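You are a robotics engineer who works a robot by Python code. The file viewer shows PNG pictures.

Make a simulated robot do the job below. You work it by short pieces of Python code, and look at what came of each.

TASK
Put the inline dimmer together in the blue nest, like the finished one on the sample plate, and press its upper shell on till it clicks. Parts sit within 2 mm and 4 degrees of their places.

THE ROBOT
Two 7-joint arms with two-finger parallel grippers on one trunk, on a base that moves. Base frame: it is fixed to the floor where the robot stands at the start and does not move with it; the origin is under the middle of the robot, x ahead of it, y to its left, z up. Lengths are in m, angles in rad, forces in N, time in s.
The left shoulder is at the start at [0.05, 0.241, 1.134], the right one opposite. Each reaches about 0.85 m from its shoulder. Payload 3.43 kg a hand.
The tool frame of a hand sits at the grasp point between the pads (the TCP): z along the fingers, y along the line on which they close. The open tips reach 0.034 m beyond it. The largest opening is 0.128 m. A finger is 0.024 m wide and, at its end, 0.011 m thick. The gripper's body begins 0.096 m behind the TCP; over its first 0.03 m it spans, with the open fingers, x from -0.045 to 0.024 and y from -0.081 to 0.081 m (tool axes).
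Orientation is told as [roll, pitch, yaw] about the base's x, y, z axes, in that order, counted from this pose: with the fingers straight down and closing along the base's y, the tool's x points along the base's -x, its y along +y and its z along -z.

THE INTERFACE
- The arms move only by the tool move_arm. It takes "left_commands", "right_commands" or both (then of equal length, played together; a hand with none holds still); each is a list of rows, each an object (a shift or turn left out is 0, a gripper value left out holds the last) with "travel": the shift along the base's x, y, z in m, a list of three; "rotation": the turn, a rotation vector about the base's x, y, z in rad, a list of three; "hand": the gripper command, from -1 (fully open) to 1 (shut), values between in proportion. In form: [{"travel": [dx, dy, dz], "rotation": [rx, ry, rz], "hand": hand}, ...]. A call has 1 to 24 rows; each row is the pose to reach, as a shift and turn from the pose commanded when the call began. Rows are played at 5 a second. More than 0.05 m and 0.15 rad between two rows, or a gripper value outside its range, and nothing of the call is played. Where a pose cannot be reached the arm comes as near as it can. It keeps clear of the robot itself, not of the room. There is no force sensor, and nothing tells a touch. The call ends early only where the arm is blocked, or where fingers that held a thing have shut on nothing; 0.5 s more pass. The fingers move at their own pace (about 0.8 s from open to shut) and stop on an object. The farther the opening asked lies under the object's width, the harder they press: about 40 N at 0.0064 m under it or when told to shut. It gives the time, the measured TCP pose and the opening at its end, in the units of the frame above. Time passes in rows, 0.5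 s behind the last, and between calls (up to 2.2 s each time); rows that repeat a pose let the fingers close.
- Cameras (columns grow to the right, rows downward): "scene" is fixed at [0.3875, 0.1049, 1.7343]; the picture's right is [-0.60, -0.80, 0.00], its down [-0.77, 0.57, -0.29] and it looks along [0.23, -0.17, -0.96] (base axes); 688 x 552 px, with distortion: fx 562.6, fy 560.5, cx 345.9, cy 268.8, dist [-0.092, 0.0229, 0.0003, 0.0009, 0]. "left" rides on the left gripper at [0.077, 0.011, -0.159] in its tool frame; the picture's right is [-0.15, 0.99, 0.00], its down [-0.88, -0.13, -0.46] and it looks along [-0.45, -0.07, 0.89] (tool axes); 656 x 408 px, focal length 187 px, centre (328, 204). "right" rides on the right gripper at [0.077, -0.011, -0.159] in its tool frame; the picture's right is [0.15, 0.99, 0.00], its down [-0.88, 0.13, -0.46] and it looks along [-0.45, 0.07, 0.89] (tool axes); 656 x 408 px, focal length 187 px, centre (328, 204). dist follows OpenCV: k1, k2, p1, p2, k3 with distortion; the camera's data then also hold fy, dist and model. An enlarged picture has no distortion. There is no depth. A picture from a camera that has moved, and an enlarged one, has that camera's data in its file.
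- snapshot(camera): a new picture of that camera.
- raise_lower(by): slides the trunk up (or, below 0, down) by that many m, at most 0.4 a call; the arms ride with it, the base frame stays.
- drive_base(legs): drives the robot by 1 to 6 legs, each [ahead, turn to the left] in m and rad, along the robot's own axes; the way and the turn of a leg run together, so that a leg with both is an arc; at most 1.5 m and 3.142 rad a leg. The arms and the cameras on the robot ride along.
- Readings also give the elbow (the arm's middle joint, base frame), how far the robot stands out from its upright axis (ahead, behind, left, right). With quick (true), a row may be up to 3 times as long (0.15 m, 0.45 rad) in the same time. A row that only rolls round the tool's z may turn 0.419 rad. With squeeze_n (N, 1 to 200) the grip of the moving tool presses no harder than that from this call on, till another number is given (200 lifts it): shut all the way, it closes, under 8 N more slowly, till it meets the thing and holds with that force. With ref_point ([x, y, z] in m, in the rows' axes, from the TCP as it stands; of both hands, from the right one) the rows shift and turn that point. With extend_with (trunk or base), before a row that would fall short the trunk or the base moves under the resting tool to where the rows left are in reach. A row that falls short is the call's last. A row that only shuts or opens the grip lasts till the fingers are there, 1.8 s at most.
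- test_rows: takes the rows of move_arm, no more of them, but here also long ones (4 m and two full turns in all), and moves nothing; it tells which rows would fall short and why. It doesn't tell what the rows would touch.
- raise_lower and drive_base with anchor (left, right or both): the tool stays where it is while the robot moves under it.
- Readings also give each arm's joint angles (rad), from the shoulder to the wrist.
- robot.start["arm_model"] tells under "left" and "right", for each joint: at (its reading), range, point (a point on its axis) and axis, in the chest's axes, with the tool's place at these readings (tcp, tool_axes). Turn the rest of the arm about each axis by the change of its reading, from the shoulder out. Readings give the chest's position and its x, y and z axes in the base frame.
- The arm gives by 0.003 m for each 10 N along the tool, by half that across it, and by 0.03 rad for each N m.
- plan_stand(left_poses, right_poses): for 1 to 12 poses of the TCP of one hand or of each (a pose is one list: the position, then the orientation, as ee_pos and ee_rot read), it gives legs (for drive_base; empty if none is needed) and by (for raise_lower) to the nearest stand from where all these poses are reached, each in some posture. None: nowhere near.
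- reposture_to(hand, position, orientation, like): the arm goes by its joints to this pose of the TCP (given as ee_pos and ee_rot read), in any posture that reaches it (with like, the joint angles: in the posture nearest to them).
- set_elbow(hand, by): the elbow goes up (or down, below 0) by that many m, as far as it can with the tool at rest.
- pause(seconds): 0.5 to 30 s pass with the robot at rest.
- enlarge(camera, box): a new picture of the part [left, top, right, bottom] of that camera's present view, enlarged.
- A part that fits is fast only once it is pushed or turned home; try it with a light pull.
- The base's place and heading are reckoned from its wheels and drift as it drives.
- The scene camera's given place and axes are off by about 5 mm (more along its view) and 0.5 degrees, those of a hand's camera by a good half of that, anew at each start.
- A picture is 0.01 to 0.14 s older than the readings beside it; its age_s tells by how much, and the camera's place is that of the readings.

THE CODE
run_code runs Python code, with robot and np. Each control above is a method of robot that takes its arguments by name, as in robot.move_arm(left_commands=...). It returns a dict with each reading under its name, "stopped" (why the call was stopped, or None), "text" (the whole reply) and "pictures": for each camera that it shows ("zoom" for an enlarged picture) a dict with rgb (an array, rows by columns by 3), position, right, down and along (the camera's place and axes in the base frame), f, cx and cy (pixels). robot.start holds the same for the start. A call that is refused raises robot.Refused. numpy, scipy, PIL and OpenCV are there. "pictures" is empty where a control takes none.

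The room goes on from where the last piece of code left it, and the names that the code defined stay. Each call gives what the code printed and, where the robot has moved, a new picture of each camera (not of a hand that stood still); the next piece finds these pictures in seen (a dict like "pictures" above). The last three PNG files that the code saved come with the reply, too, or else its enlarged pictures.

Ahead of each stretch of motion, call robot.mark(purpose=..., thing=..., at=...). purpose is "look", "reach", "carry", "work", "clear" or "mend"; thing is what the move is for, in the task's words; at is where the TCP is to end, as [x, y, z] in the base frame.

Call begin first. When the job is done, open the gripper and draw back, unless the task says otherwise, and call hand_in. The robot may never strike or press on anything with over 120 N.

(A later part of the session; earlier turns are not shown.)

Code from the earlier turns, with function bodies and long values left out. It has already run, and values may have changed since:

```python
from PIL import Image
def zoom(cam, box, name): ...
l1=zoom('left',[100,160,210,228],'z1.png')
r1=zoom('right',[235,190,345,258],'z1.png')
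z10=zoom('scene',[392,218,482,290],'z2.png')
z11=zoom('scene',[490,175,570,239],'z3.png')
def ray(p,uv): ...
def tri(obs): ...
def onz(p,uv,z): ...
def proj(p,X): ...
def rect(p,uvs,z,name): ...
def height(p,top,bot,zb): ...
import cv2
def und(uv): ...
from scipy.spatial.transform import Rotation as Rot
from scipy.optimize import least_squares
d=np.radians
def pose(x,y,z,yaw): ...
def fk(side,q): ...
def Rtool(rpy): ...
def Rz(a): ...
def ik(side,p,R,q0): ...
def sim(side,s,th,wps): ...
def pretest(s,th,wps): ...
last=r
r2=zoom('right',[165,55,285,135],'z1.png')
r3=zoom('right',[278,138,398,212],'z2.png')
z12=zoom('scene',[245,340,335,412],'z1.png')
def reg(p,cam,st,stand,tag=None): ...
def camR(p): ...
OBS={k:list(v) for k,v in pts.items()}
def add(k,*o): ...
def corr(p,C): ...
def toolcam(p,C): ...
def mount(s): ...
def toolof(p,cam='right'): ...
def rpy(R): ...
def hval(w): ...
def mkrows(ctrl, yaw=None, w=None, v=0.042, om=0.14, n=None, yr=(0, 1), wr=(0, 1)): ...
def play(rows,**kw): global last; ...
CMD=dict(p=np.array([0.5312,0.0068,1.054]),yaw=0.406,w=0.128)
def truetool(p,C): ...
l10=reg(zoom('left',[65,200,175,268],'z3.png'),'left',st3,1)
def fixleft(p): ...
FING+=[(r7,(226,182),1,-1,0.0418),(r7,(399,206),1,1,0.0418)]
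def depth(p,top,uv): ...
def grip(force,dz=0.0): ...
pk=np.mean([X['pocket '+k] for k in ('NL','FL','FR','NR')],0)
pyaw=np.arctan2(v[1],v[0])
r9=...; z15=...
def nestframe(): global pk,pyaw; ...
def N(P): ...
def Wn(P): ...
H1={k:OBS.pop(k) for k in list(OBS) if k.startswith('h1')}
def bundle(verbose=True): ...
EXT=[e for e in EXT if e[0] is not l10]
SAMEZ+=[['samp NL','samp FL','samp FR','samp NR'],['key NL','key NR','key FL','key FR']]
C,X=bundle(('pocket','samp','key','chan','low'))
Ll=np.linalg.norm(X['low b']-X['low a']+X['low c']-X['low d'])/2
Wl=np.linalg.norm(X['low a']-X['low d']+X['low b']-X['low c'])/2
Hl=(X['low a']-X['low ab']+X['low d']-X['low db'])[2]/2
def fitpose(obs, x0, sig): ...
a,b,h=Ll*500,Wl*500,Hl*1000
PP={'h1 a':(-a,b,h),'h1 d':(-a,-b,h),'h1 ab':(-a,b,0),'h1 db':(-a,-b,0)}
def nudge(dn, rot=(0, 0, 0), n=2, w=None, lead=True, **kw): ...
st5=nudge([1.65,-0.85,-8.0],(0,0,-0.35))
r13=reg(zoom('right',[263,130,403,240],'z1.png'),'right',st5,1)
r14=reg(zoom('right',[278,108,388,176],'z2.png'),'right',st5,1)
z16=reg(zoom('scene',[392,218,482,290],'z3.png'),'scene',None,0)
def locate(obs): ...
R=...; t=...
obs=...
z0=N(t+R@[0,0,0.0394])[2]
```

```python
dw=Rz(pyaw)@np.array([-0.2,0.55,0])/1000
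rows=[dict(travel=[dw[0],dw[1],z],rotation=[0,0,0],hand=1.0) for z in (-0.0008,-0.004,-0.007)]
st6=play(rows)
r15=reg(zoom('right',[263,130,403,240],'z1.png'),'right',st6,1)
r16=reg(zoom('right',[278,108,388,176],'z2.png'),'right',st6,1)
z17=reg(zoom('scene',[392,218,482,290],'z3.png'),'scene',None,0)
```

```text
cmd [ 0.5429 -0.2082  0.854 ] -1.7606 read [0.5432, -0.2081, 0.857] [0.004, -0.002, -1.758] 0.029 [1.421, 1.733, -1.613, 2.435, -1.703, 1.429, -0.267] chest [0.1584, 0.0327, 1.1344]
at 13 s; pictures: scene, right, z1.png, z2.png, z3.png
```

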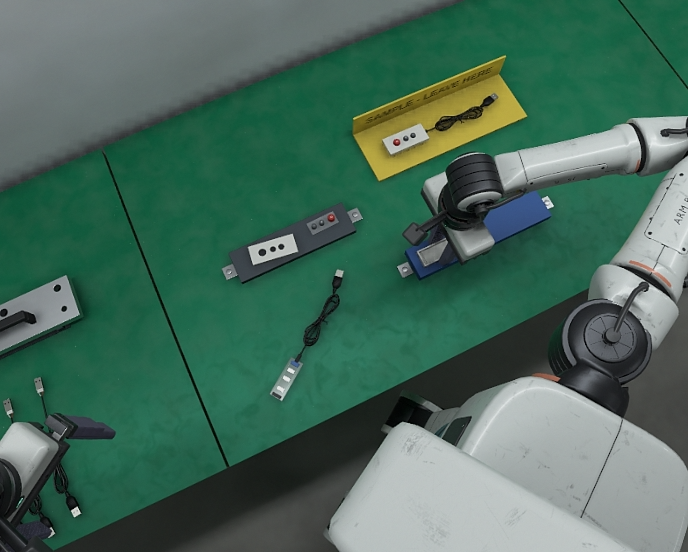

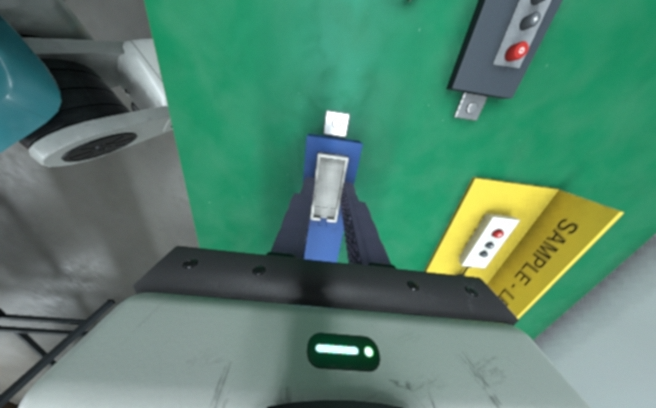

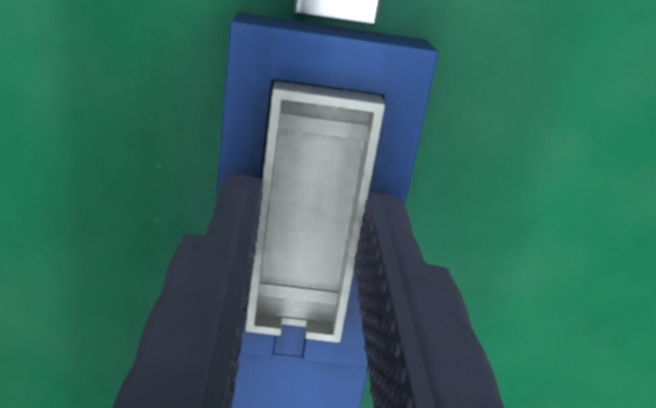

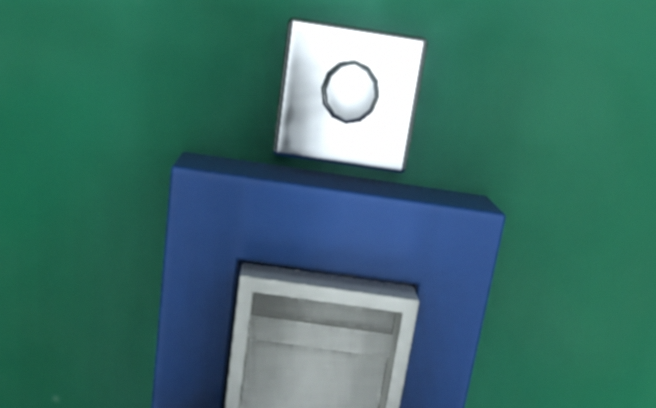

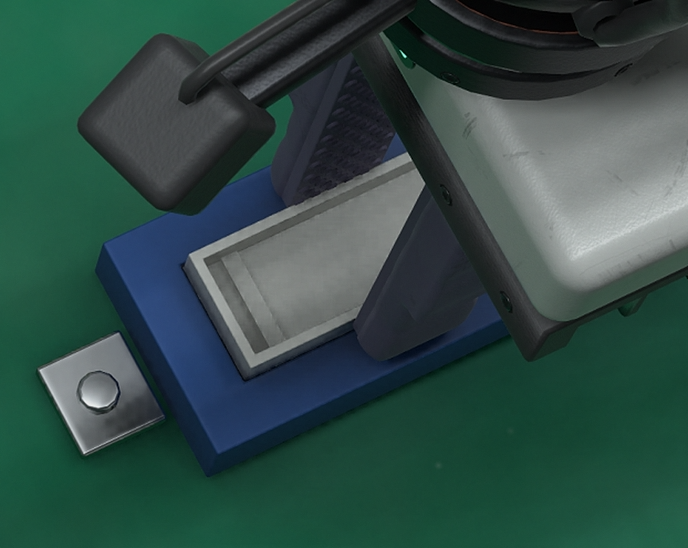

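```python
print(st6['text']);print(toolof(r16)[0],rpy(toolof(r16)[1]),toolof(r14)[0])
t,R=locate([(r16,(350,92),X['nest screw']),(r16,(173,168),X['nest top near-left']),(r16,(505,216),X['nest top far-left']),(r16,(184,152),X['nest bot near-left']),(r16,(486,196),X['nest bot far-left']),(r16,(238,260),X['pocket NL']),(r16,(418,285),X['pocket FL'])])
obs=[(r16,(419,301),(-a,b,h)),(r16,(239,276),(-a,-b,h)),(r15,(339,342),(a,b,h)),(r15,(246,331),(a,-b,h)),
(z17,(189,254),(-a,b,h)),(z17,(252,367),(-a,-b,h))]
z0=N(t+R@[0,0,0.0394])[2];print(z0)
fitpose(obs,[0,0,z0,0,0,0],[5,5,.4,.005,.01,.05]);
print([N(onz(corr(r15,C),uv,pk[2]-0.002)).round(2) for uv in [(272,354),(303,358)]])
Image.fromarray(z17['rgb'][220:420,150:400]).resize((1000,800),Image.BICUBIC).save('z1.png')
Image.fromarray(r15['rgb'][270:400,210:390]).resize((900,650),Image.BICUBIC).save('z2.png')
```

```text
time_s: 13.5
left_ee_pos: [0.5453, 0.411, 1.0435]
left_ee_rot: [-0.003, 0.0, 0.407]
left_grip_width: 0.1278
left_joint angles: [1.791, 0.621, -1.435, 1.47, -1.414, 1.848, -2.26]
left_elbow: [0.2811, 0.5261, 1.1937]
right_ee_pos: [0.5432, -0.2081, 0.857]
right_ee_rot: [0.004, -0.002, -1.758]
right_grip_width: 0.029
right_joint angles: [1.421, 1.733, -1.613, 2.435, -1.703, 1.429, -0.267]
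right_elbow: [0.3958, -0.4661, 1.1355]
right joints allow a turn about the tool's z of: [3.142, -2.618]
trunk travel left (down, up): [-0.305, 0.096]
robot x, y, heading: [0.1583, 0.0324, 0.405]
stands out: [0.552, 0.28, 0.473, 0.612]
chest position: [0.1584, 0.0327, 1.1344]
chest axes: [[0.9185, 0.3955, 0.0003], [-0.3955, 0.9185, -0.0007], [-0.0005, 0.0005, 1.0]]
[ 0.5443 -0.2059  0.8576] [ 0.0026  0.     -1.7565] [ 0.5439 -0.2068  0.8596]
located [ 0.5433 -0.2079  0.8571] [ 0.0032 -0.0015 -1.7573] tips [0.59 0.16 3.99] res [-0.3  1.   0.4 -0.7 -0.3 -0.5 -0.9  0.3 -0.3  0.2 -0.3 -0.5  1.5  0.2 -0.1  0.   0.  -0.2  0.2  0.1]
-1.4111314057774216
pose [ 0.11  0.04 -1.57] [-0.    0.48  0.17] res [-0.1 -0.2  0.1 -0.   0.6  0.2 -0.7  0.6  0.1 -0.3 -0.2  0.4]
[array([52.07, -5.17, -2.  ]), array([52.26,  5.37, -2.  ])]
at 13 s; pictures: z1.png, z2.png
```

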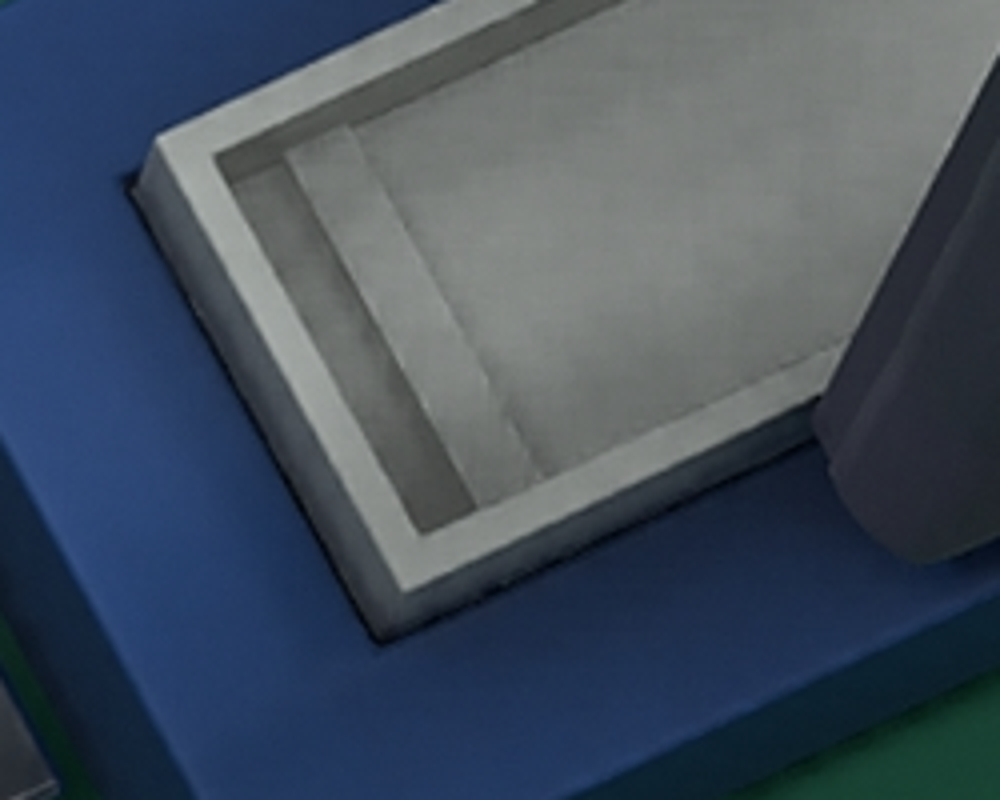

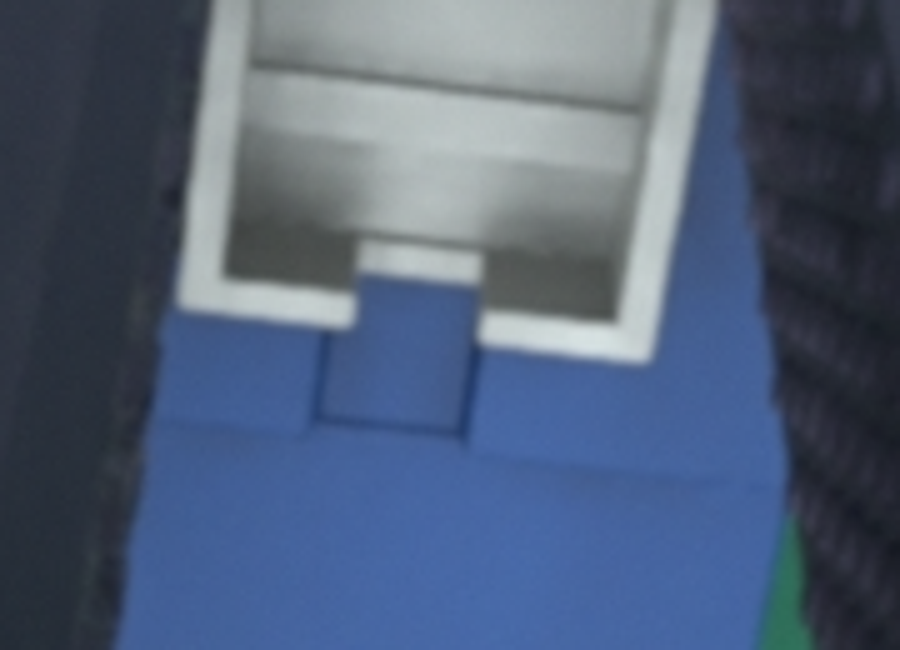

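```python
z18=reg(zoom('scene',[270,275,375,359],'z1.png'),'scene',None,0)
l11=fixleft(zoom('left',[92,85,172,135],'z2.png'))
bc=np.mean([X['board c%d'%i] for i in (1,2,3,4)],0);v=X['board c3']-X['board c2']+X['board c4']-X['board c1'];byaw=np.arctan2(v[1],v[0])
def Bf(P): return (np.array(P)-bc)@Rz(byaw)*1000
print(bc,np.degrees(byaw))
for k in X:
    if k.startswith(('board','blue','sw','tie','plug')): print(k,Bf(X[k]).round(1))
def ortho(p,org,yaw,z,xr,yr,s=6,name=None,grid=10):
    q=corr(p,C);xs=np.arange(xr[0],xr[1],1/s);ys=np.arange(yr[1],yr[0],-1/s)
    G=np.stack(np.meshgrid(xs,ys),-1);P=np.concatenate([G/1000,np.zeros(G.shape[:2]+(1,))],-1)@Rz(yaw).T+[org[0],org[1],z]
    uv=proj(q,P).astype(np.float32)-0.5;im=cv2.remap(p['rgb'],uv[...,0],uv[...,1],cv2.INTER_CUBIC)
    im=(255*(im/255.)**0.7).astype(np.uint8)
    if grid:
        for gx in range(int(np.ceil(xr[0]/grid))*grid,xr[1],grid):
            for gy in range(int(np.ceil(yr[0]/grid))*grid,yr[1],grid): cv2.circle(im,(int((gx-xr[0])*s),int((yr[1]-gy)*s)),1,(255,255,0) if gy else (255,0,0),-1)
            cv2.putText(im,str(gx),(int((gx-xr[0])*s)-8,12),0,0.4,(255,255,0),1)
    if name: Image.fromarray(im).save(name)
    return im
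Image.fromarray(np.vstack([ortho(z18,bc,byaw,0.807,(30,190),(-22,22)),ortho(r3,bc,byaw,0.807,(30,190),(-22,22)),ortho(l11,bc,byaw,0.807,(30,190),(-22,22))])).save('z3.png')
```

```text
[0.5221 0.1299 0.8045] -65.22476738876595
board c1 [-34.9  11.9   0.8]
board c2 [-34.9 -11.9  -0.3]
board c3 [ 34.9 -11.8  -0.2]
board c4 [34.9 11.8 -0.2]
blue a [30.8  6.8  5.1]
blue b [30.7 -7.2  3.9]
sw1 [14.9 -0.   1.6]
sw2 [-0.2 -0.   1.7]
sw3 [-19.2   0.1   1.7]
tie [113.6  -0.8   7.2]
plug a [204.   18.9   3.8]
plug b [206.8   6.9   3.6]
at 13 s; pictures: z1.png, z2.png, z3.png
```

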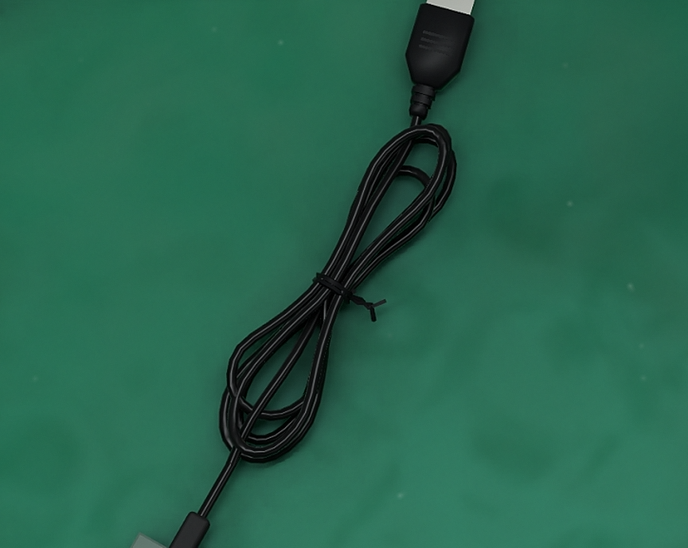

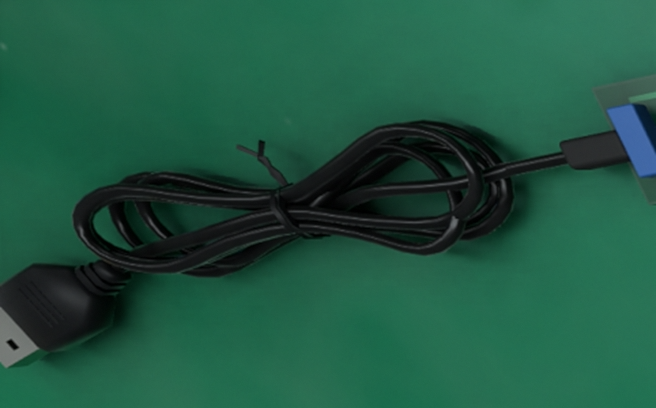

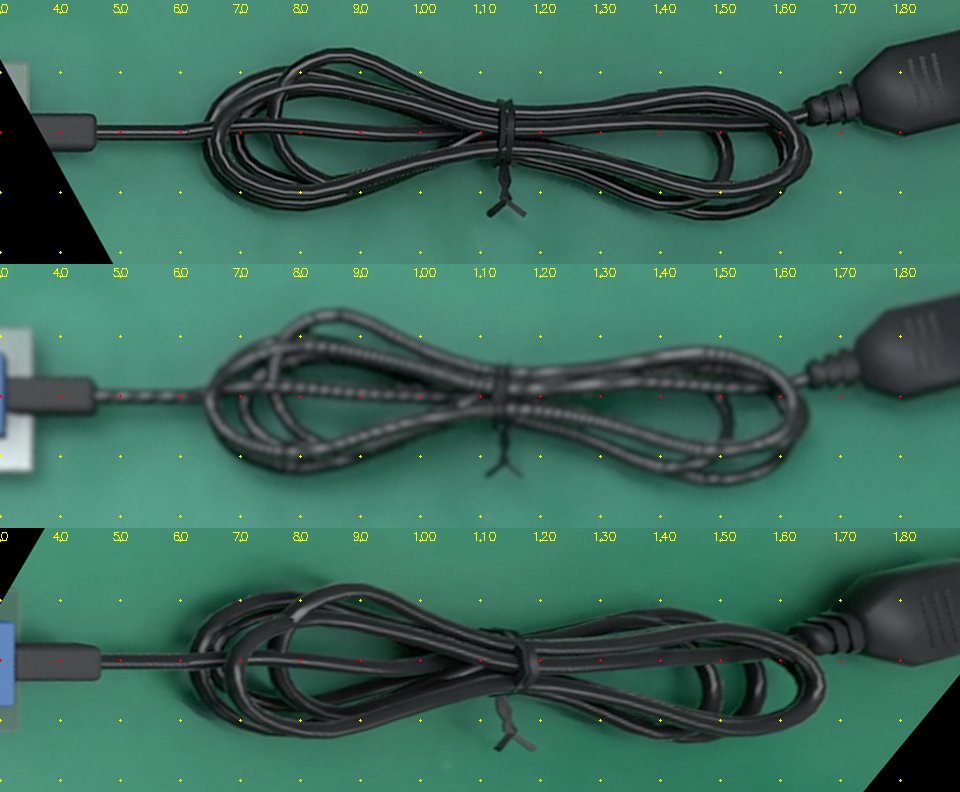

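```python
robot.mark(purpose='clear',thing='lower shell',at=(CMD['p']+[0,0,0.003]).tolist())
play([dict(travel=[0,0,0.0025],rotation=[0,0,0],hand=hval(0.045))])
g=bc+Rz(byaw)@[0.1135,-0.0002,0];g[2]=0.837
rows=mkrows([CMD['p']+[0,0,0.075],[g[0],g[1],0.93],[g[0],g[1],0.89],g],yaw=byaw,yr=(0.12,0.75),v=0.035)
tr=robot.test_rows(right_commands=rows)['text'];print(len(rows),tr,g)
if 'every row' in tr and last['right_grip_width']>0.038:
    robot.mark(purpose='reach',thing='circuit board with lead',at=g.tolist())
    st7=play(rows)
    r17=reg(zoom('right',[200,0,480,230],'z1.png'),'right',st7,1)
    l12=fixleft(zoom('left',[82,65,212,146],'z2.png'))
    z19=reg(zoom('scene',[392,218,482,290],'z3.png'),'scene',None,0)
```

```text
cmd [ 0.5429 -0.2082  0.8565] -1.7606 read [0.5428, -0.2083, 0.8574] [0.004, -0.002, -1.758] 0.0453 [1.421, 1.738, -1.611, 2.438, -1.702, 1.431, -0.269] chest [0.1588, 0.0322, 1.1342]
11 every row is in reach [0.5695 0.0267 0.837 ]
cmd [0.5695 0.0267 0.837 ] -1.1384 read [0.5687, 0.0266, 0.8376] [0.001, -0.006, -1.139] 0.0453 [1.435, 0.799, -1.623, 2.101, -1.731, 1.494, -0.286] chest [0.1588, 0.0323, 1.1315]
at 17 s; pictures: scene, right, z1.png, z2.png, z3.png
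```

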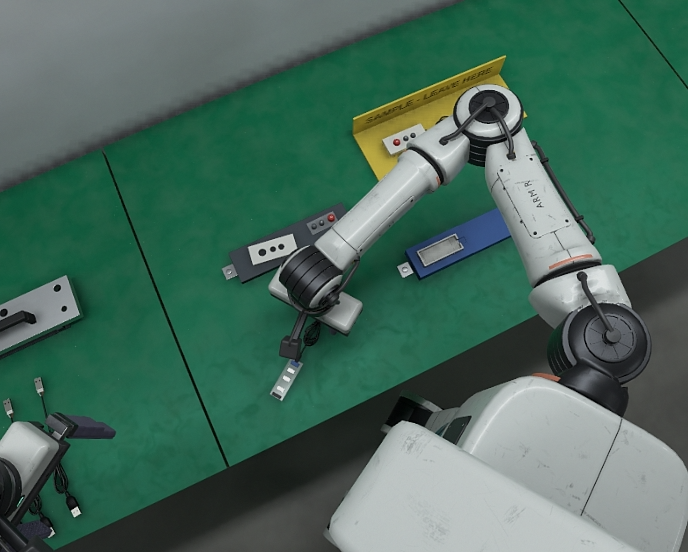

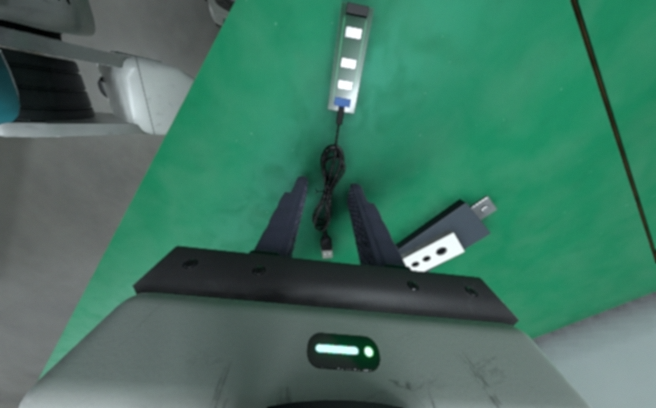

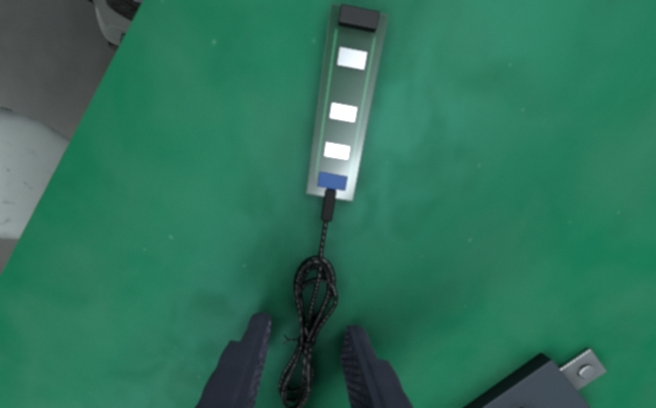

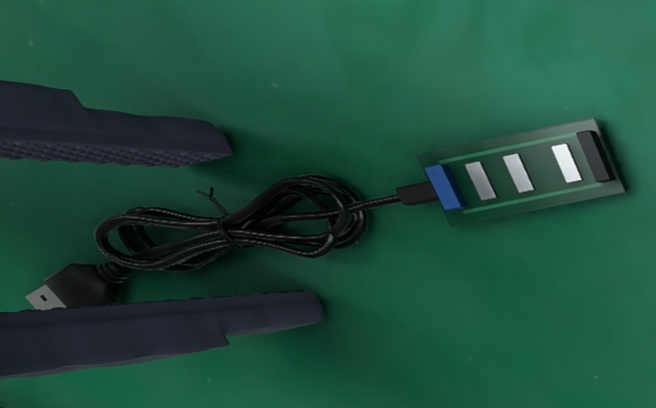

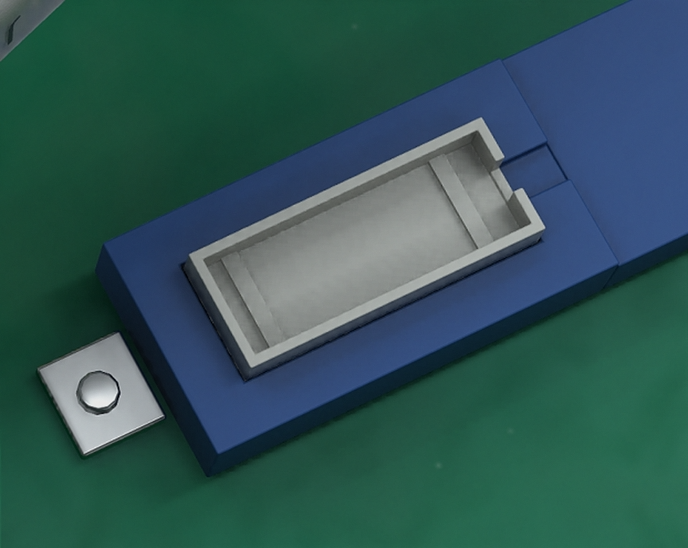

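```python
r18=reg(zoom('right',[250,0,450,124],'z1.png'),'right',st7,1)
st8=grip(30)
r19=reg(zoom('right',[250,0,450,124],'z2.png'),'right',st8,1)
r20=reg(zoom('right',[263,130,403,240],'z3.png'),'right',st8,1)
```

```text
cmd [0.5695 0.0267 0.837 ] -1.1384 read [0.5688, 0.0266, 0.8377] [0.003, -0.004, -1.139] 0.0139 [1.435, 0.799, -1.623, 2.101, -1.731, 1.494, -0.286] chest [0.1588, 0.0323, 1.1315]
at 19 s; pictures: scene, right, z1.png, z2.png, z3.png
```

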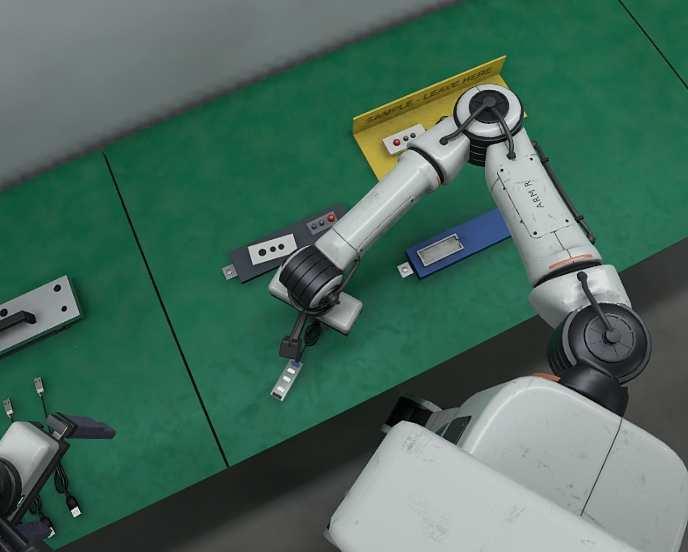

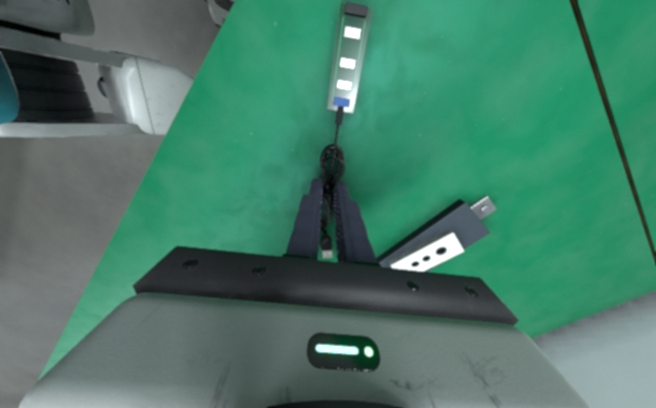

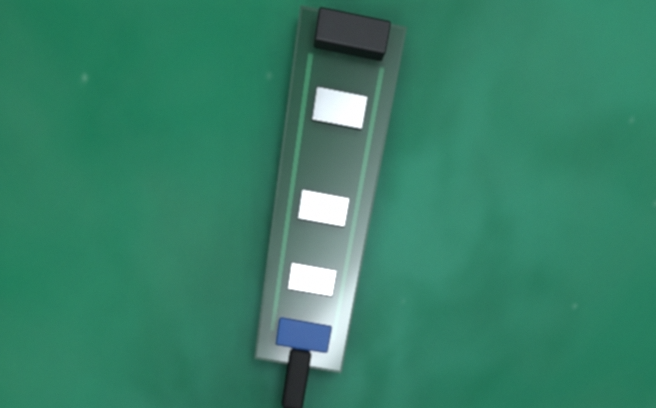

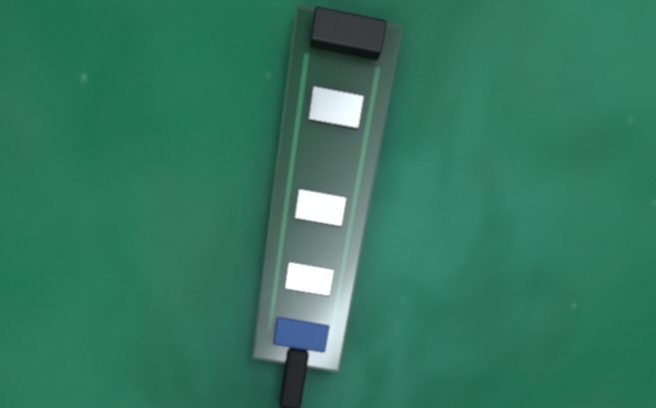

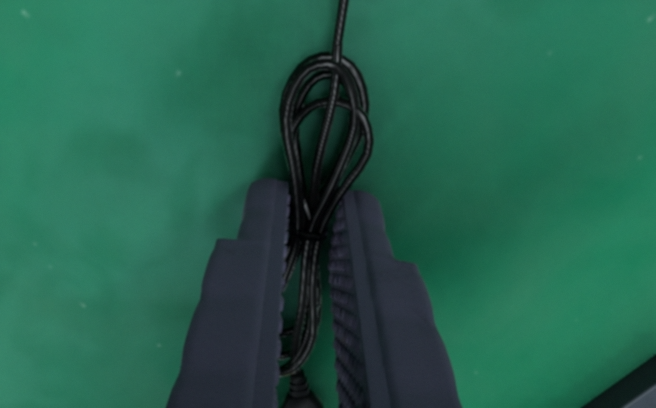

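```python
add('board c1',(r18,(407,29)));add('board c2',(r18,(299,6)));add('board c3',(r18,(255,358)));add('board c4',(r18,(341,372)))
add('sw1',(r18,(312.5,279.5)));add('sw2',(r18,(324,208)));add('sw3',(r18,(340,108)));add('tray screw',(r17,(587,371)))
C,X=bundle(('board','sw','low ab'));nestframe()
sh=fitpose([(z19,(190,254),(-a,b,h)),(z19,(252,367),(-a,-b,h)),(z19,(547,229),(a,-b,h)),(z19,(482,117),(a,b,h))],[0,0,-3,0,0,0],[5,5,.05,.001,.001,.05])
print('inner',[N(onz(corr(z19,C),uv,pk[2]+0.0068)).round(2) for uv in [(204,259),(256,353),(532,224),(478,131)]])
print('rib',[[N(onz(corr(z19,C),uv,pk[2]+zz)).round(2) for uv in [(429,161),(222,258)]] for zz in (0,0.001)])
print('shelf',[N(onz(corr(z11,C),uv,pk[2]+zz)).round(1) for uv in [(390,129),(527,346)] for zz in (0,-0.002)],N(onz(corr(z11,C),(501,376),0.8)))
robot.mark(purpose='carry',thing='circuit board with lead',at=Wn([113.5,0,34.5]).tolist())
st9=play(mkrows([CMD['p']+[0,0,0.05],CMD['p']+[-0.004,-0.03,0.065]],v=0.03))
r21=reg(zoom('right',[250,0,450,124],'z1.png'),'right',st9,1)
```

```text
rms 0.8658456362562
scene [ 1.32 -2.19 -3.    0.12 -5.3  -4.89] [1.49 1.67 0.92 1.69 1.5  0.94]
left [-1.97 -1.15 -2.82  1.67  6.01 -1.17] [0.69 0.73 0.72 1.19 1.3  1.37]
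right [-0.76 -4.1   2.38 -2.28  2.95  5.98] [0.27 0.26 0.42 1.12 1.13 1.07]
base [-0.89 -2.68  5.14] [0.6  0.9  1.39]
hw 0.54 0.12
dw 1.71 0.31
('right', 5.3) [-1.4 -1.9 -0.7  0.7  1.2 -1.2] reading [-1.3 -1.7 -1.1  1.3  1.  -2.7]
('right', 6.5) [-0.8 -0.7 -0.4 -1.  -0.1  0.3] reading [-0.8 -0.8  0.1 -1.7 -0.4  1.5]
('right', 11.8) [-0.9 -1.4  0.3  0.2 -0.2  0.2] reading [-1.4 -1.2  0.1  1.3 -1.2  1. ]
('right', 16.9) [-1.4 -0.8 -0.5 -0.9 -1.  -1. ] reading [-1.6 -1.1 -0.4 -1.3 -1.6 -1.1]
board c1 [0.5184 0.1663 0.8053] [0.3 0.3 0.6] [2.2, 1.9, 1.8, 0.5, 0.5, 1.1]
board c2 [0.4965 0.1565 0.8046] [0.3 0.3 0.6] [2.8, 1.8, 1.1, 0.2, 1.4, 1.5]
board c3 [0.5259 0.0931 0.8046] [0.3 0.3 0.6] [0.7, 1.9, 0.5, 0.9, 0.7, 0.7]
board c4 [0.5474 0.1031 0.8046] [0.3 0.3 0.6] [0.4, 1.1, 0.7, 1.8, 1.0, 0.3]
low ab [ 0.83   -0.0255  0.8002] [0.3 0.3 0.5] [1.2, 0.8, 1.3, 0.6, 1.2, 0.5]
sw1 [0.5283 0.1162 0.8064] [0.3 0.3 0.6] [0.4, 0.5, 0.4, 0.5, 0.2]
sw2 [0.522  0.1299 0.8064] [0.3 0.3 0.6] [0.2, 0.9, 0.6, 0.6, 0.4]
sw3 [0.5141 0.1471 0.8063] [0.3 0.3 0.6] [0.4, 0.9, 1.0, 0.9, 0.4]
nest [ 0.5433 -0.2074  0.8193] -100.52214764989382
pose [ 0.62  0.26 -3.  ] [-0.    0.01  0.01] res [-0.7  0.1 -0.5  0.7  0.1 -0.7  1.1 -0.1]
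inner [array([-34.93,  12.75,   6.8 ]), array([-34.84, -12.06,   6.8 ]), array([ 35.99, -12.27,   6.8 ]), array([35.86, 12.76,  6.8 ])]
rib [[array([24.51, 12.89,  0.  ]), array([-29.31,  12.84,   0.  ])], [array([24.18, 12.65,  1.  ]), array([-29.58,  12.59,   1.  ])]]
shelf [array([213.2,  27.6,   0. ]), array([214.2,  28.1,  -2. ]), array([213. , -27.9,   0. ]), array([214. , -27.6,  -2. ])] [214.5365 -27.6299 -19.2676]
cmd [ 0.5655 -0.0033  0.902 ] -1.1384 read [0.5658, -0.0024, 0.9011] [0.007, -0.005, -1.139] 0.0139 [1.545, 0.913, -1.52, 2.201, -1.573, 1.606, -0.311] chest [0.1588, 0.0322, 1.1315]
at 20 s; pictures: scene, right, z1.png
```

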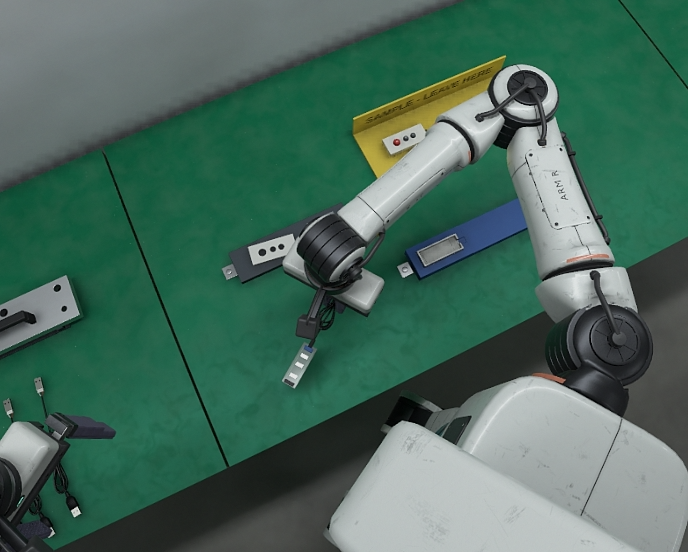

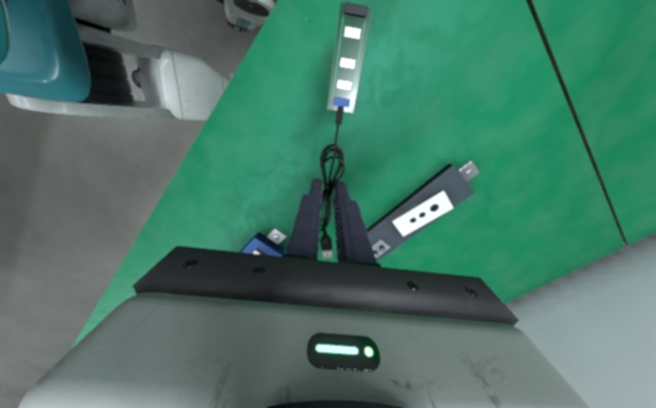

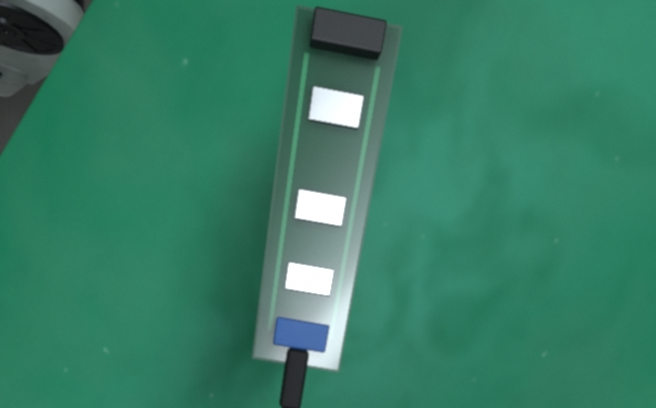

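```python
bc=np.mean([X['board c%d'%i] for i in (1,2,3,4)],0);v=X['board c3']-X['board c2']+X['board c4']-X['board c1'];byaw=np.arctan2(v[1],v[0])
BM={k:Bf(X[k]) for k in X if k.startswith(('board','sw'))}
BUV={'board c1':(403,28),'board c2':(295.5,5.5),'board c3':(253,358),'board c4':(338.5,371),'sw1':(310,279),'sw2':(320.7,207.5),'sw3':(336.3,107.3)}
def fit_in_tool(obs,x0,R0_,sig):
    def f(x):
        Ro=Rot.from_rotvec(x[3:]).as_matrix()@R0_
        return np.concatenate([proj(toolcam(p,C),(Ro@np.array(P,float)+x[:3])/1000)-uv for p,uv,P in obs]+[(x-np.r_[x0,0,0,0])/sig])
    s=least_squares(f,np.r_[x0,0,0,0],x_scale=[1,1,1,.01,.01,.01]);print('in tool',s.x[:3].round(2),np.degrees(s.x[3:]).round(2),s.fun.round(1))
    return s.x[:3]/1000,Rot.from_rotvec(s.x[3:]).as_matrix()@R0_
t,R=truetool(r18,C);print(R.T@(bc-t))
bt,bR=fit_in_tool([(r21,BUV[k],BM[k]) for k in BUV],R.T@(bc-t)*1000,R.T@Rz(byaw),[2,2,.3,.01,.005,.03])
Rt=Rz(pyaw)@bR.T;print('tool rpy wanted',rpy(Rt))
yaw_t=rpy(Rt)[2];tgt=Wn([0.5,0.2,17])-Rtool([0,0,yaw_t])@bt;print(tgt)
rows=mkrows([[0.565,-0.17,0.915],[tgt[0],tgt[1],0.92],tgt],yaw=yaw_t,yr=(0,0.85),v=0.038)
tr=robot.test_rows(right_commands=rows+[dict(rows[-1],travel=list(np.array(rows[-1]['travel'])-[0,0,0.018]))])['text'];print(len(rows),tr)
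if 'every row' in tr:
    st10=play(rows)
    r22=reg(zoom('right',[250,0,450,124],'z1.png'),'right',st10,1)
    r23=reg(zoom('right',[430,80,590,180],'z2.png'),'right',st10,1)
    z20=reg(zoom('scene',[392,218,482,290],'z3.png'),'scene',None,0)
```

```text
[0.1132 0.0005 0.0321]
in tool [113.17  -0.26  32.12] [ 0.15  0.03 -0.17] [-0.6 -0.6  0.9  0.7  0.2  0.1 -0.1  0.4 -0.4 -0.   0.  -0.3  0.1 -0.2 -0.  -0.4 -0.   0.3  0.1 -0.1]
tool rpy wanted [ 0.0034 -0.0058 -1.7577]
[ 0.5227 -0.3191  0.8684]
11 every row is in reach
cmd [ 0.5227 -0.3191  0.8684] -1.7577 read [0.5224, -0.3169, 0.8671] [-0.001, -0.008, -1.755] 0.0138 [1.487, 2.129, -1.646, 2.367, -1.649, 1.442, -0.738] chest [0.159, 0.0318, 1.1333]
at 22 s; pictures: scene, right, z1.png, z2.png, z3.png
```

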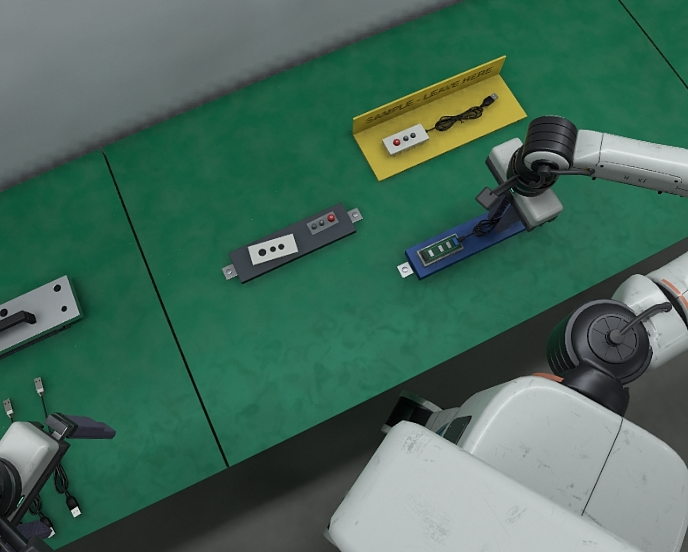

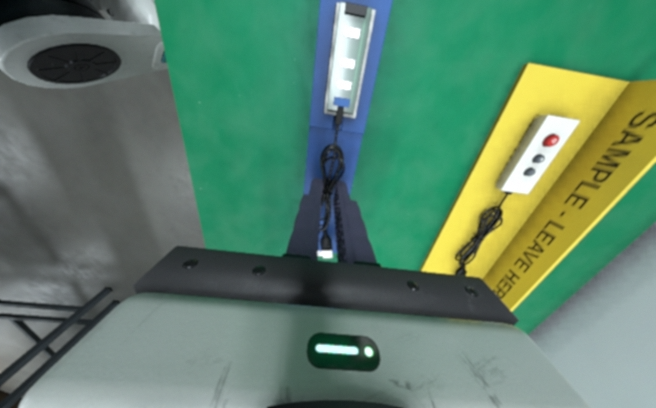

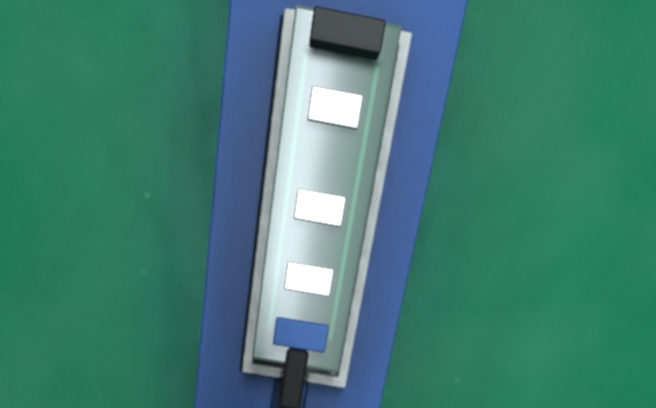

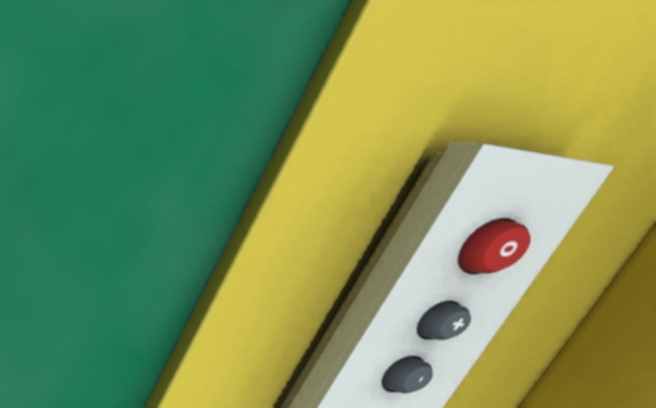

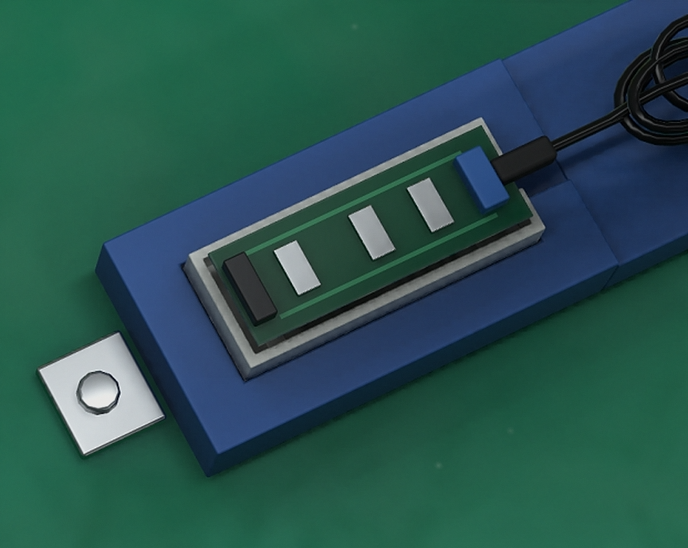

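```python
def blob(p,uv,rad=45):
    im=p['rgb'].astype(float);g=im[...,0];u,v=int(uv[0]),int(uv[1])
    ring=g[max(v-rad,0):v+rad,u-rad:u+rad];c=np.median(g[v-3:v+4,u-3:u+4]);th=(c+np.median(ring))/2
    n,lab=cv2.connectedComponents((g>th).astype(np.uint8));ys,xs=np.nonzero(lab==lab[v,u])
    return (xs.mean()+0.5,ys.mean()+0.5),len(xs)
print([blob(z20,uv) for uv in [(431,204),(372,232),(297,268)]]);print([blob(z12,uv) for uv in [(353,232),(318,293),(274,370)]]);print([blob(r18,uv) for uv in [(312,279),(324,208),(340,108)]])
add('sh a',(z19,(190,254)),(r22,(412,33)));add('sh d',(z19,(252,367)),(r22,(284,9)));add('sh c',(z19,(547,229)),(r22,(242,371)));add('sh b',(z19,(482,117)),(r22,(344,387)))
add('samp NL',(r23,(484,144)));add('samp FL',(r23,(615,166)));add('samp NLb',(r23,(449,143)));add('samp red',(r23,(508.5,248.5)));add('samp plus',(r23,(459,324)));add('samp minus',(r23,(421,379)))
SAMEZ+=[['sh a','sh b','sh c','sh d']]
C,X=bundle(('sh ','samp'));nestframe()
for k in 'abcd': print(k,N(X['sh '+k]).round(2))
print('shell',N(np.mean([X['sh '+k] for k in 'abcd'],0)))
t,R=truetool(r22,C);print('board by tool',N(t+R@bt),np.degrees(Rot.from_matrix(Rz(pyaw).T@R@bR).as_rotvec()))
BUV={'board c1':(402,28),'board c2':(295,5.5),'board c3':(252.5,358),'board c4':(338,371),'sw1':(309.3,279),'sw2':(320,207.5),'sw3':(335.6,107.3)}
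def bl(p,uv): return np.array(blob(p,uv)[0])-0.5
obs=[(r22,BUV[k],BM[k]) for k in BUV]+[(z20,bl(z20,uv),BM[k]) for k,uv in zip(('sw1','sw2','sw3'),[(431,204),(372,232),(297,268)])]
fitpose(obs,np.r_[N(t+R@bt),Rot.from_matrix(Rz(pyaw).T@R@bR).as_rotvec()],[3,3,1,.01,.01,.03]);
```

```text
[((np.float64(430.5015948963317), np.float64(204.8189792663477)), 1254), ((np.float64(371.85612082670906), np.float64(232.46422893481716)), 1258), ((np.float64(297.2657370517928), np.float64(267.62908366533867)), 1255)]
[((np.float64(353.55631659056314), np.float64(232.41628614916286)), 1314), ((np.float64(318.589258698941), np.float64(293.00453857791223)), 1322), ((np.float64(273.91584905660375), np.float64(370.5249056603774)), 1325)]
[((np.float64(312.50415282392026), np.float64(279.6004983388704)), 1204), ((np.float64(323.8503597122302), np.float64(208.16618705035972)), 1390), ((np.float64(340.1394927536232), np.float64(108.02536231884058)), 1656)]
rms 0.8487959299144803
scene [ 1.51 -2.46 -2.63 -0.24 -5.6  -4.43] [1.46 1.6  0.82 1.62 1.46 0.84]
left [-2.08 -0.97 -2.64  1.72  5.98 -0.72] [0.67 0.71 0.7  1.19 1.3  1.32]
right [-0.75 -4.1   2.45 -2.27  2.96  6.54] [0.26 0.25 0.4  1.06 1.1  0.96]
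base [-0.89 -2.53  5.22] [0.58 0.89 1.39]
hw 0.53 0.12
dw 1.68 0.31
('right', 6.5) [-0.9 -0.7 -0.5 -1.  -0.1  0.3] reading [-0.8 -0.8  0.1 -1.7 -0.4  1.5]
('right', 11.8) [-0.9 -1.2  0.2  0.4 -0.1  0.4] reading [-1.4 -1.2  0.1  1.3 -1.2  1. ]
('right', 16.9) [-1.4 -0.7 -0.5 -0.9 -1.  -1. ] reading [-1.6 -1.1 -0.4 -1.3 -1.6 -1.1]
('right', 22.4) [-0.4 -0.2  0.4  0.4 -0.4  0.1] reading [-0.5  0.2  0.1  0.9 -0.2  1.2]
samp NL [ 0.7406 -0.2531  0.8207] [0.4 0.4 0.7] [0.6, 0.6, 0.2]
samp FL [ 0.7744 -0.2593  0.8209] [0.4 0.4 0.7] [0.3, 0.6, 0.8]
samp FR [ 0.7593 -0.3377  0.8208] [0.5 0.5 0.7] [0.3, 0.4]
samp NR [ 0.7258 -0.3314  0.8207] [0.4 0.5 0.7] [0.3, 0.5]
samp NLb [ 0.7407 -0.2533  0.8125] [0.4 0.4 0.7] [0.2, 0.5, 0.8]
samp red [ 0.7537 -0.2768  0.8253] [0.4 0.4 0.7] [0.4, 0.6, 0.4]
samp plus [ 0.7504 -0.2955  0.8254] [0.5 0.4 0.7] [0.4, 0.4, 0.3]
samp minus [ 0.748  -0.3104  0.825 ] [0.5 0.4 0.7] [0.1, 0.2, 0.0]
sh a [ 0.5649 -0.1729  0.8273] [0.3 0.3 0.7] [0.4, 0.4]
sh d [ 0.5355 -0.1676  0.8272] [0.3 0.3 0.7] [0.6, 0.5]
sh c [ 0.5216 -0.2417  0.8272] [0.3 0.3 0.7] [0.6, 0.7]
sh b [ 0.5511 -0.2471  0.8273] [0.3 0.3 0.7] [0.2, 0.2]
nest [ 0.5433 -0.2071  0.8192] -100.5475552800726
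a [-37.57  14.91   8.06]
b [37.89 14.96  8.03]
c [ 38.   -14.97   8.01]
d [-37.4  -14.95   7.99]
shell [ 0.23   -0.0149  8.0207]
board by tool [-0.8176 -0.3963 15.0329] [-0.2342 -0.1501  0.1202]
pose [-0.7  -0.48 15.24] [-0.39 -0.16  0.12] res [-0.3 -0.6  0.6  0.5  0.1  0.4 -0.1  0.7 -0.3  0.2  0.1 -0.2  0.1 -0.2  0.1  0.1 -0.2  0.2 -0.3  0.2]
at 22 s; pictures: none, as the robot has not moved
```

```python
import matplotlib;matplotlib.use('Agg');import matplotlib.pyplot as plt
from scipy.ndimage import map_coordinates
def prof(p,axis,rng,other,z=0,ch=2):
    q=corr(p,C);s=np.arange(rng[0],rng[1],0.05);o=np.linspace(*other,30);G=np.stack(np.meshgrid(s,o),-1)
    if axis==1: G=G[...,::-1]
    uv=proj(q,Wn(np.concatenate([G,np.full(G.shape[:2]+(1,),z)],-1)))-0.5
    return s,map_coordinates(p['rgb'][...,ch].astype(float),[uv[...,1],uv[...,0]],order=1).mean(0)
fig,ax=plt.subplots(2,2,figsize=(13,8))
for nm,p in (('z10',z10),('l1',l1),('r1',r1),('r2',r2)):
    c=N(corr(p,C)['position'])
    ax[0,0].plot(*prof(p,0,(32,42),(7,12)),label=f'{nm} tan {(38.6-c[0])/c[2]:.2f}')
    ax[0,1].plot(*prof(p,1,(11,19),(-20,20)),label=f'{nm} tan {(15.6-c[1])/c[2]:.2f}')
    ax[1,0].plot(*prof(p,0,(-42,-34),(-10,10)),label=nm)
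    ax[1,1].plot(*prof(p,1,(-19,-11),(-20,20)),label=nm)
for x_ in ax.ravel(): x_.legend();x_.grid()
plt.tight_layout();plt.savefig('z1.png',dpi=80)
```

```text
Traceback (most recent call last):
  File "code38", line 2, in <module>
    import matplotlib;matplotlib.use('Agg');import matplotlib.pyplot as plt
    ^^^^^^^^^^^^^^^^^
ModuleNotFoundError: No module named 'matplotlib'
at 22 s; pictures: none, as the robot has not moved
```

```python
from scipy.ndimage import map_coordinates
def prof(p,axis,rng,other,z=0,ch=2):
    q=corr(p,C);s=np.arange(rng[0],rng[1],0.05);o=np.linspace(*other,30);G=np.stack(np.meshgrid(s,o),-1)
    if axis==1: G=G[...,::-1]
    uv=proj(q,Wn(np.concatenate([G,np.full(G.shape[:2]+(1,),z)],-1)))-0.5
    return s,map_coordinates(p['rgb'][...,ch].astype(float),[uv[...,1],uv[...,0]],order=1).mean(0)
def plot(curves):
    im=np.full((300,600,3),255,np.uint8);s=curves[0][1];fx=lambda v:(v-s[0])/(s[-1]-s[0])*600
    for g_ in range(int(np.ceil(s[0])),int(s[-1])+1): cv2.line(im,(int(fx(g_)),0),(int(fx(g_)),300),(220,220,220));cv2.putText(im,str(g_),(int(fx(g_)),295),0,.4,(0,0,0))
    for i,(nm,s,v) in enumerate(curves):
        col=[(255,0,0),(0,150,0),(0,0,255),(200,0,200),(0,0,0)][i];cv2.polylines(im,[np.stack([fx(s),280-v],1).astype(np.int32)],False,col);cv2.putText(im,nm,(5+i*145,14),0,.45,col)
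    return im
ps=(('z10',z10),('l1',l1),('r1',r1),('r2',r2));cs={nm:N(corr(p,C)['position']) for nm,p in ps}
Image.fromarray(np.vstack([plot([(f'{nm} tan {(38.6-cs[nm][0])/cs[nm][2]:.2f}',*prof(p,0,(32,42),(7,12))) for nm,p in ps]),plot([(f'{nm} tan {(15.6-cs[nm][1])/cs[nm][2]:.2f}',*prof(p,1,(11,19),(-20,20))) for nm,p in ps])])).save('z1.png')
```

```text
at 22 s; pictures: z1.png
```

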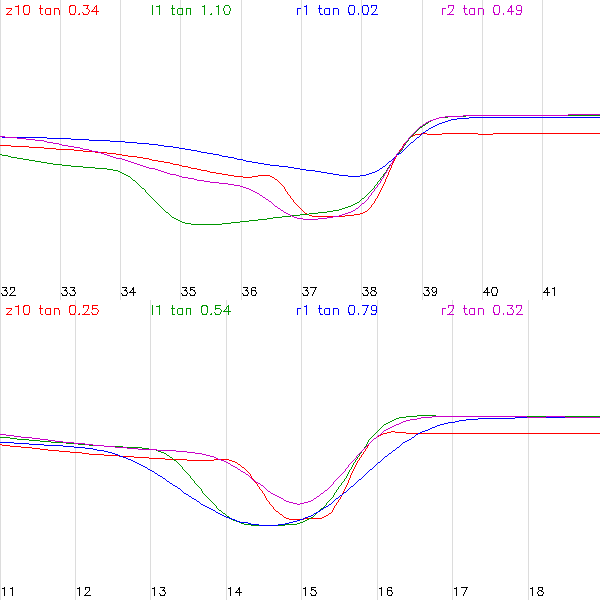

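```python
st11=nudge([0.2,0.3,-4.5],(0,0,-0.05))
r24=reg(zoom('right',[250,0,450,124],'z1.png'),'right',st11,1)
r25=reg(zoom('right',[450,90,610,200],'z2.png'),'right',st11,1)
z21=reg(zoom('scene',[392,218,482,290],'z3.png'),'scene',None,0)
```

```text
cmd [ 0.5229 -0.3194  0.8639] -1.7586 read [0.5233, -0.3176, 0.8635] [0.007, 0.0, -1.757] 0.0138 [1.508, 2.138, -1.672, 2.363, -1.662, 1.435, -0.749] chest [0.1591, 0.0318, 1.1329]
at 23 s; pictures: scene, right, z1.png, z2.png, z3.png
```

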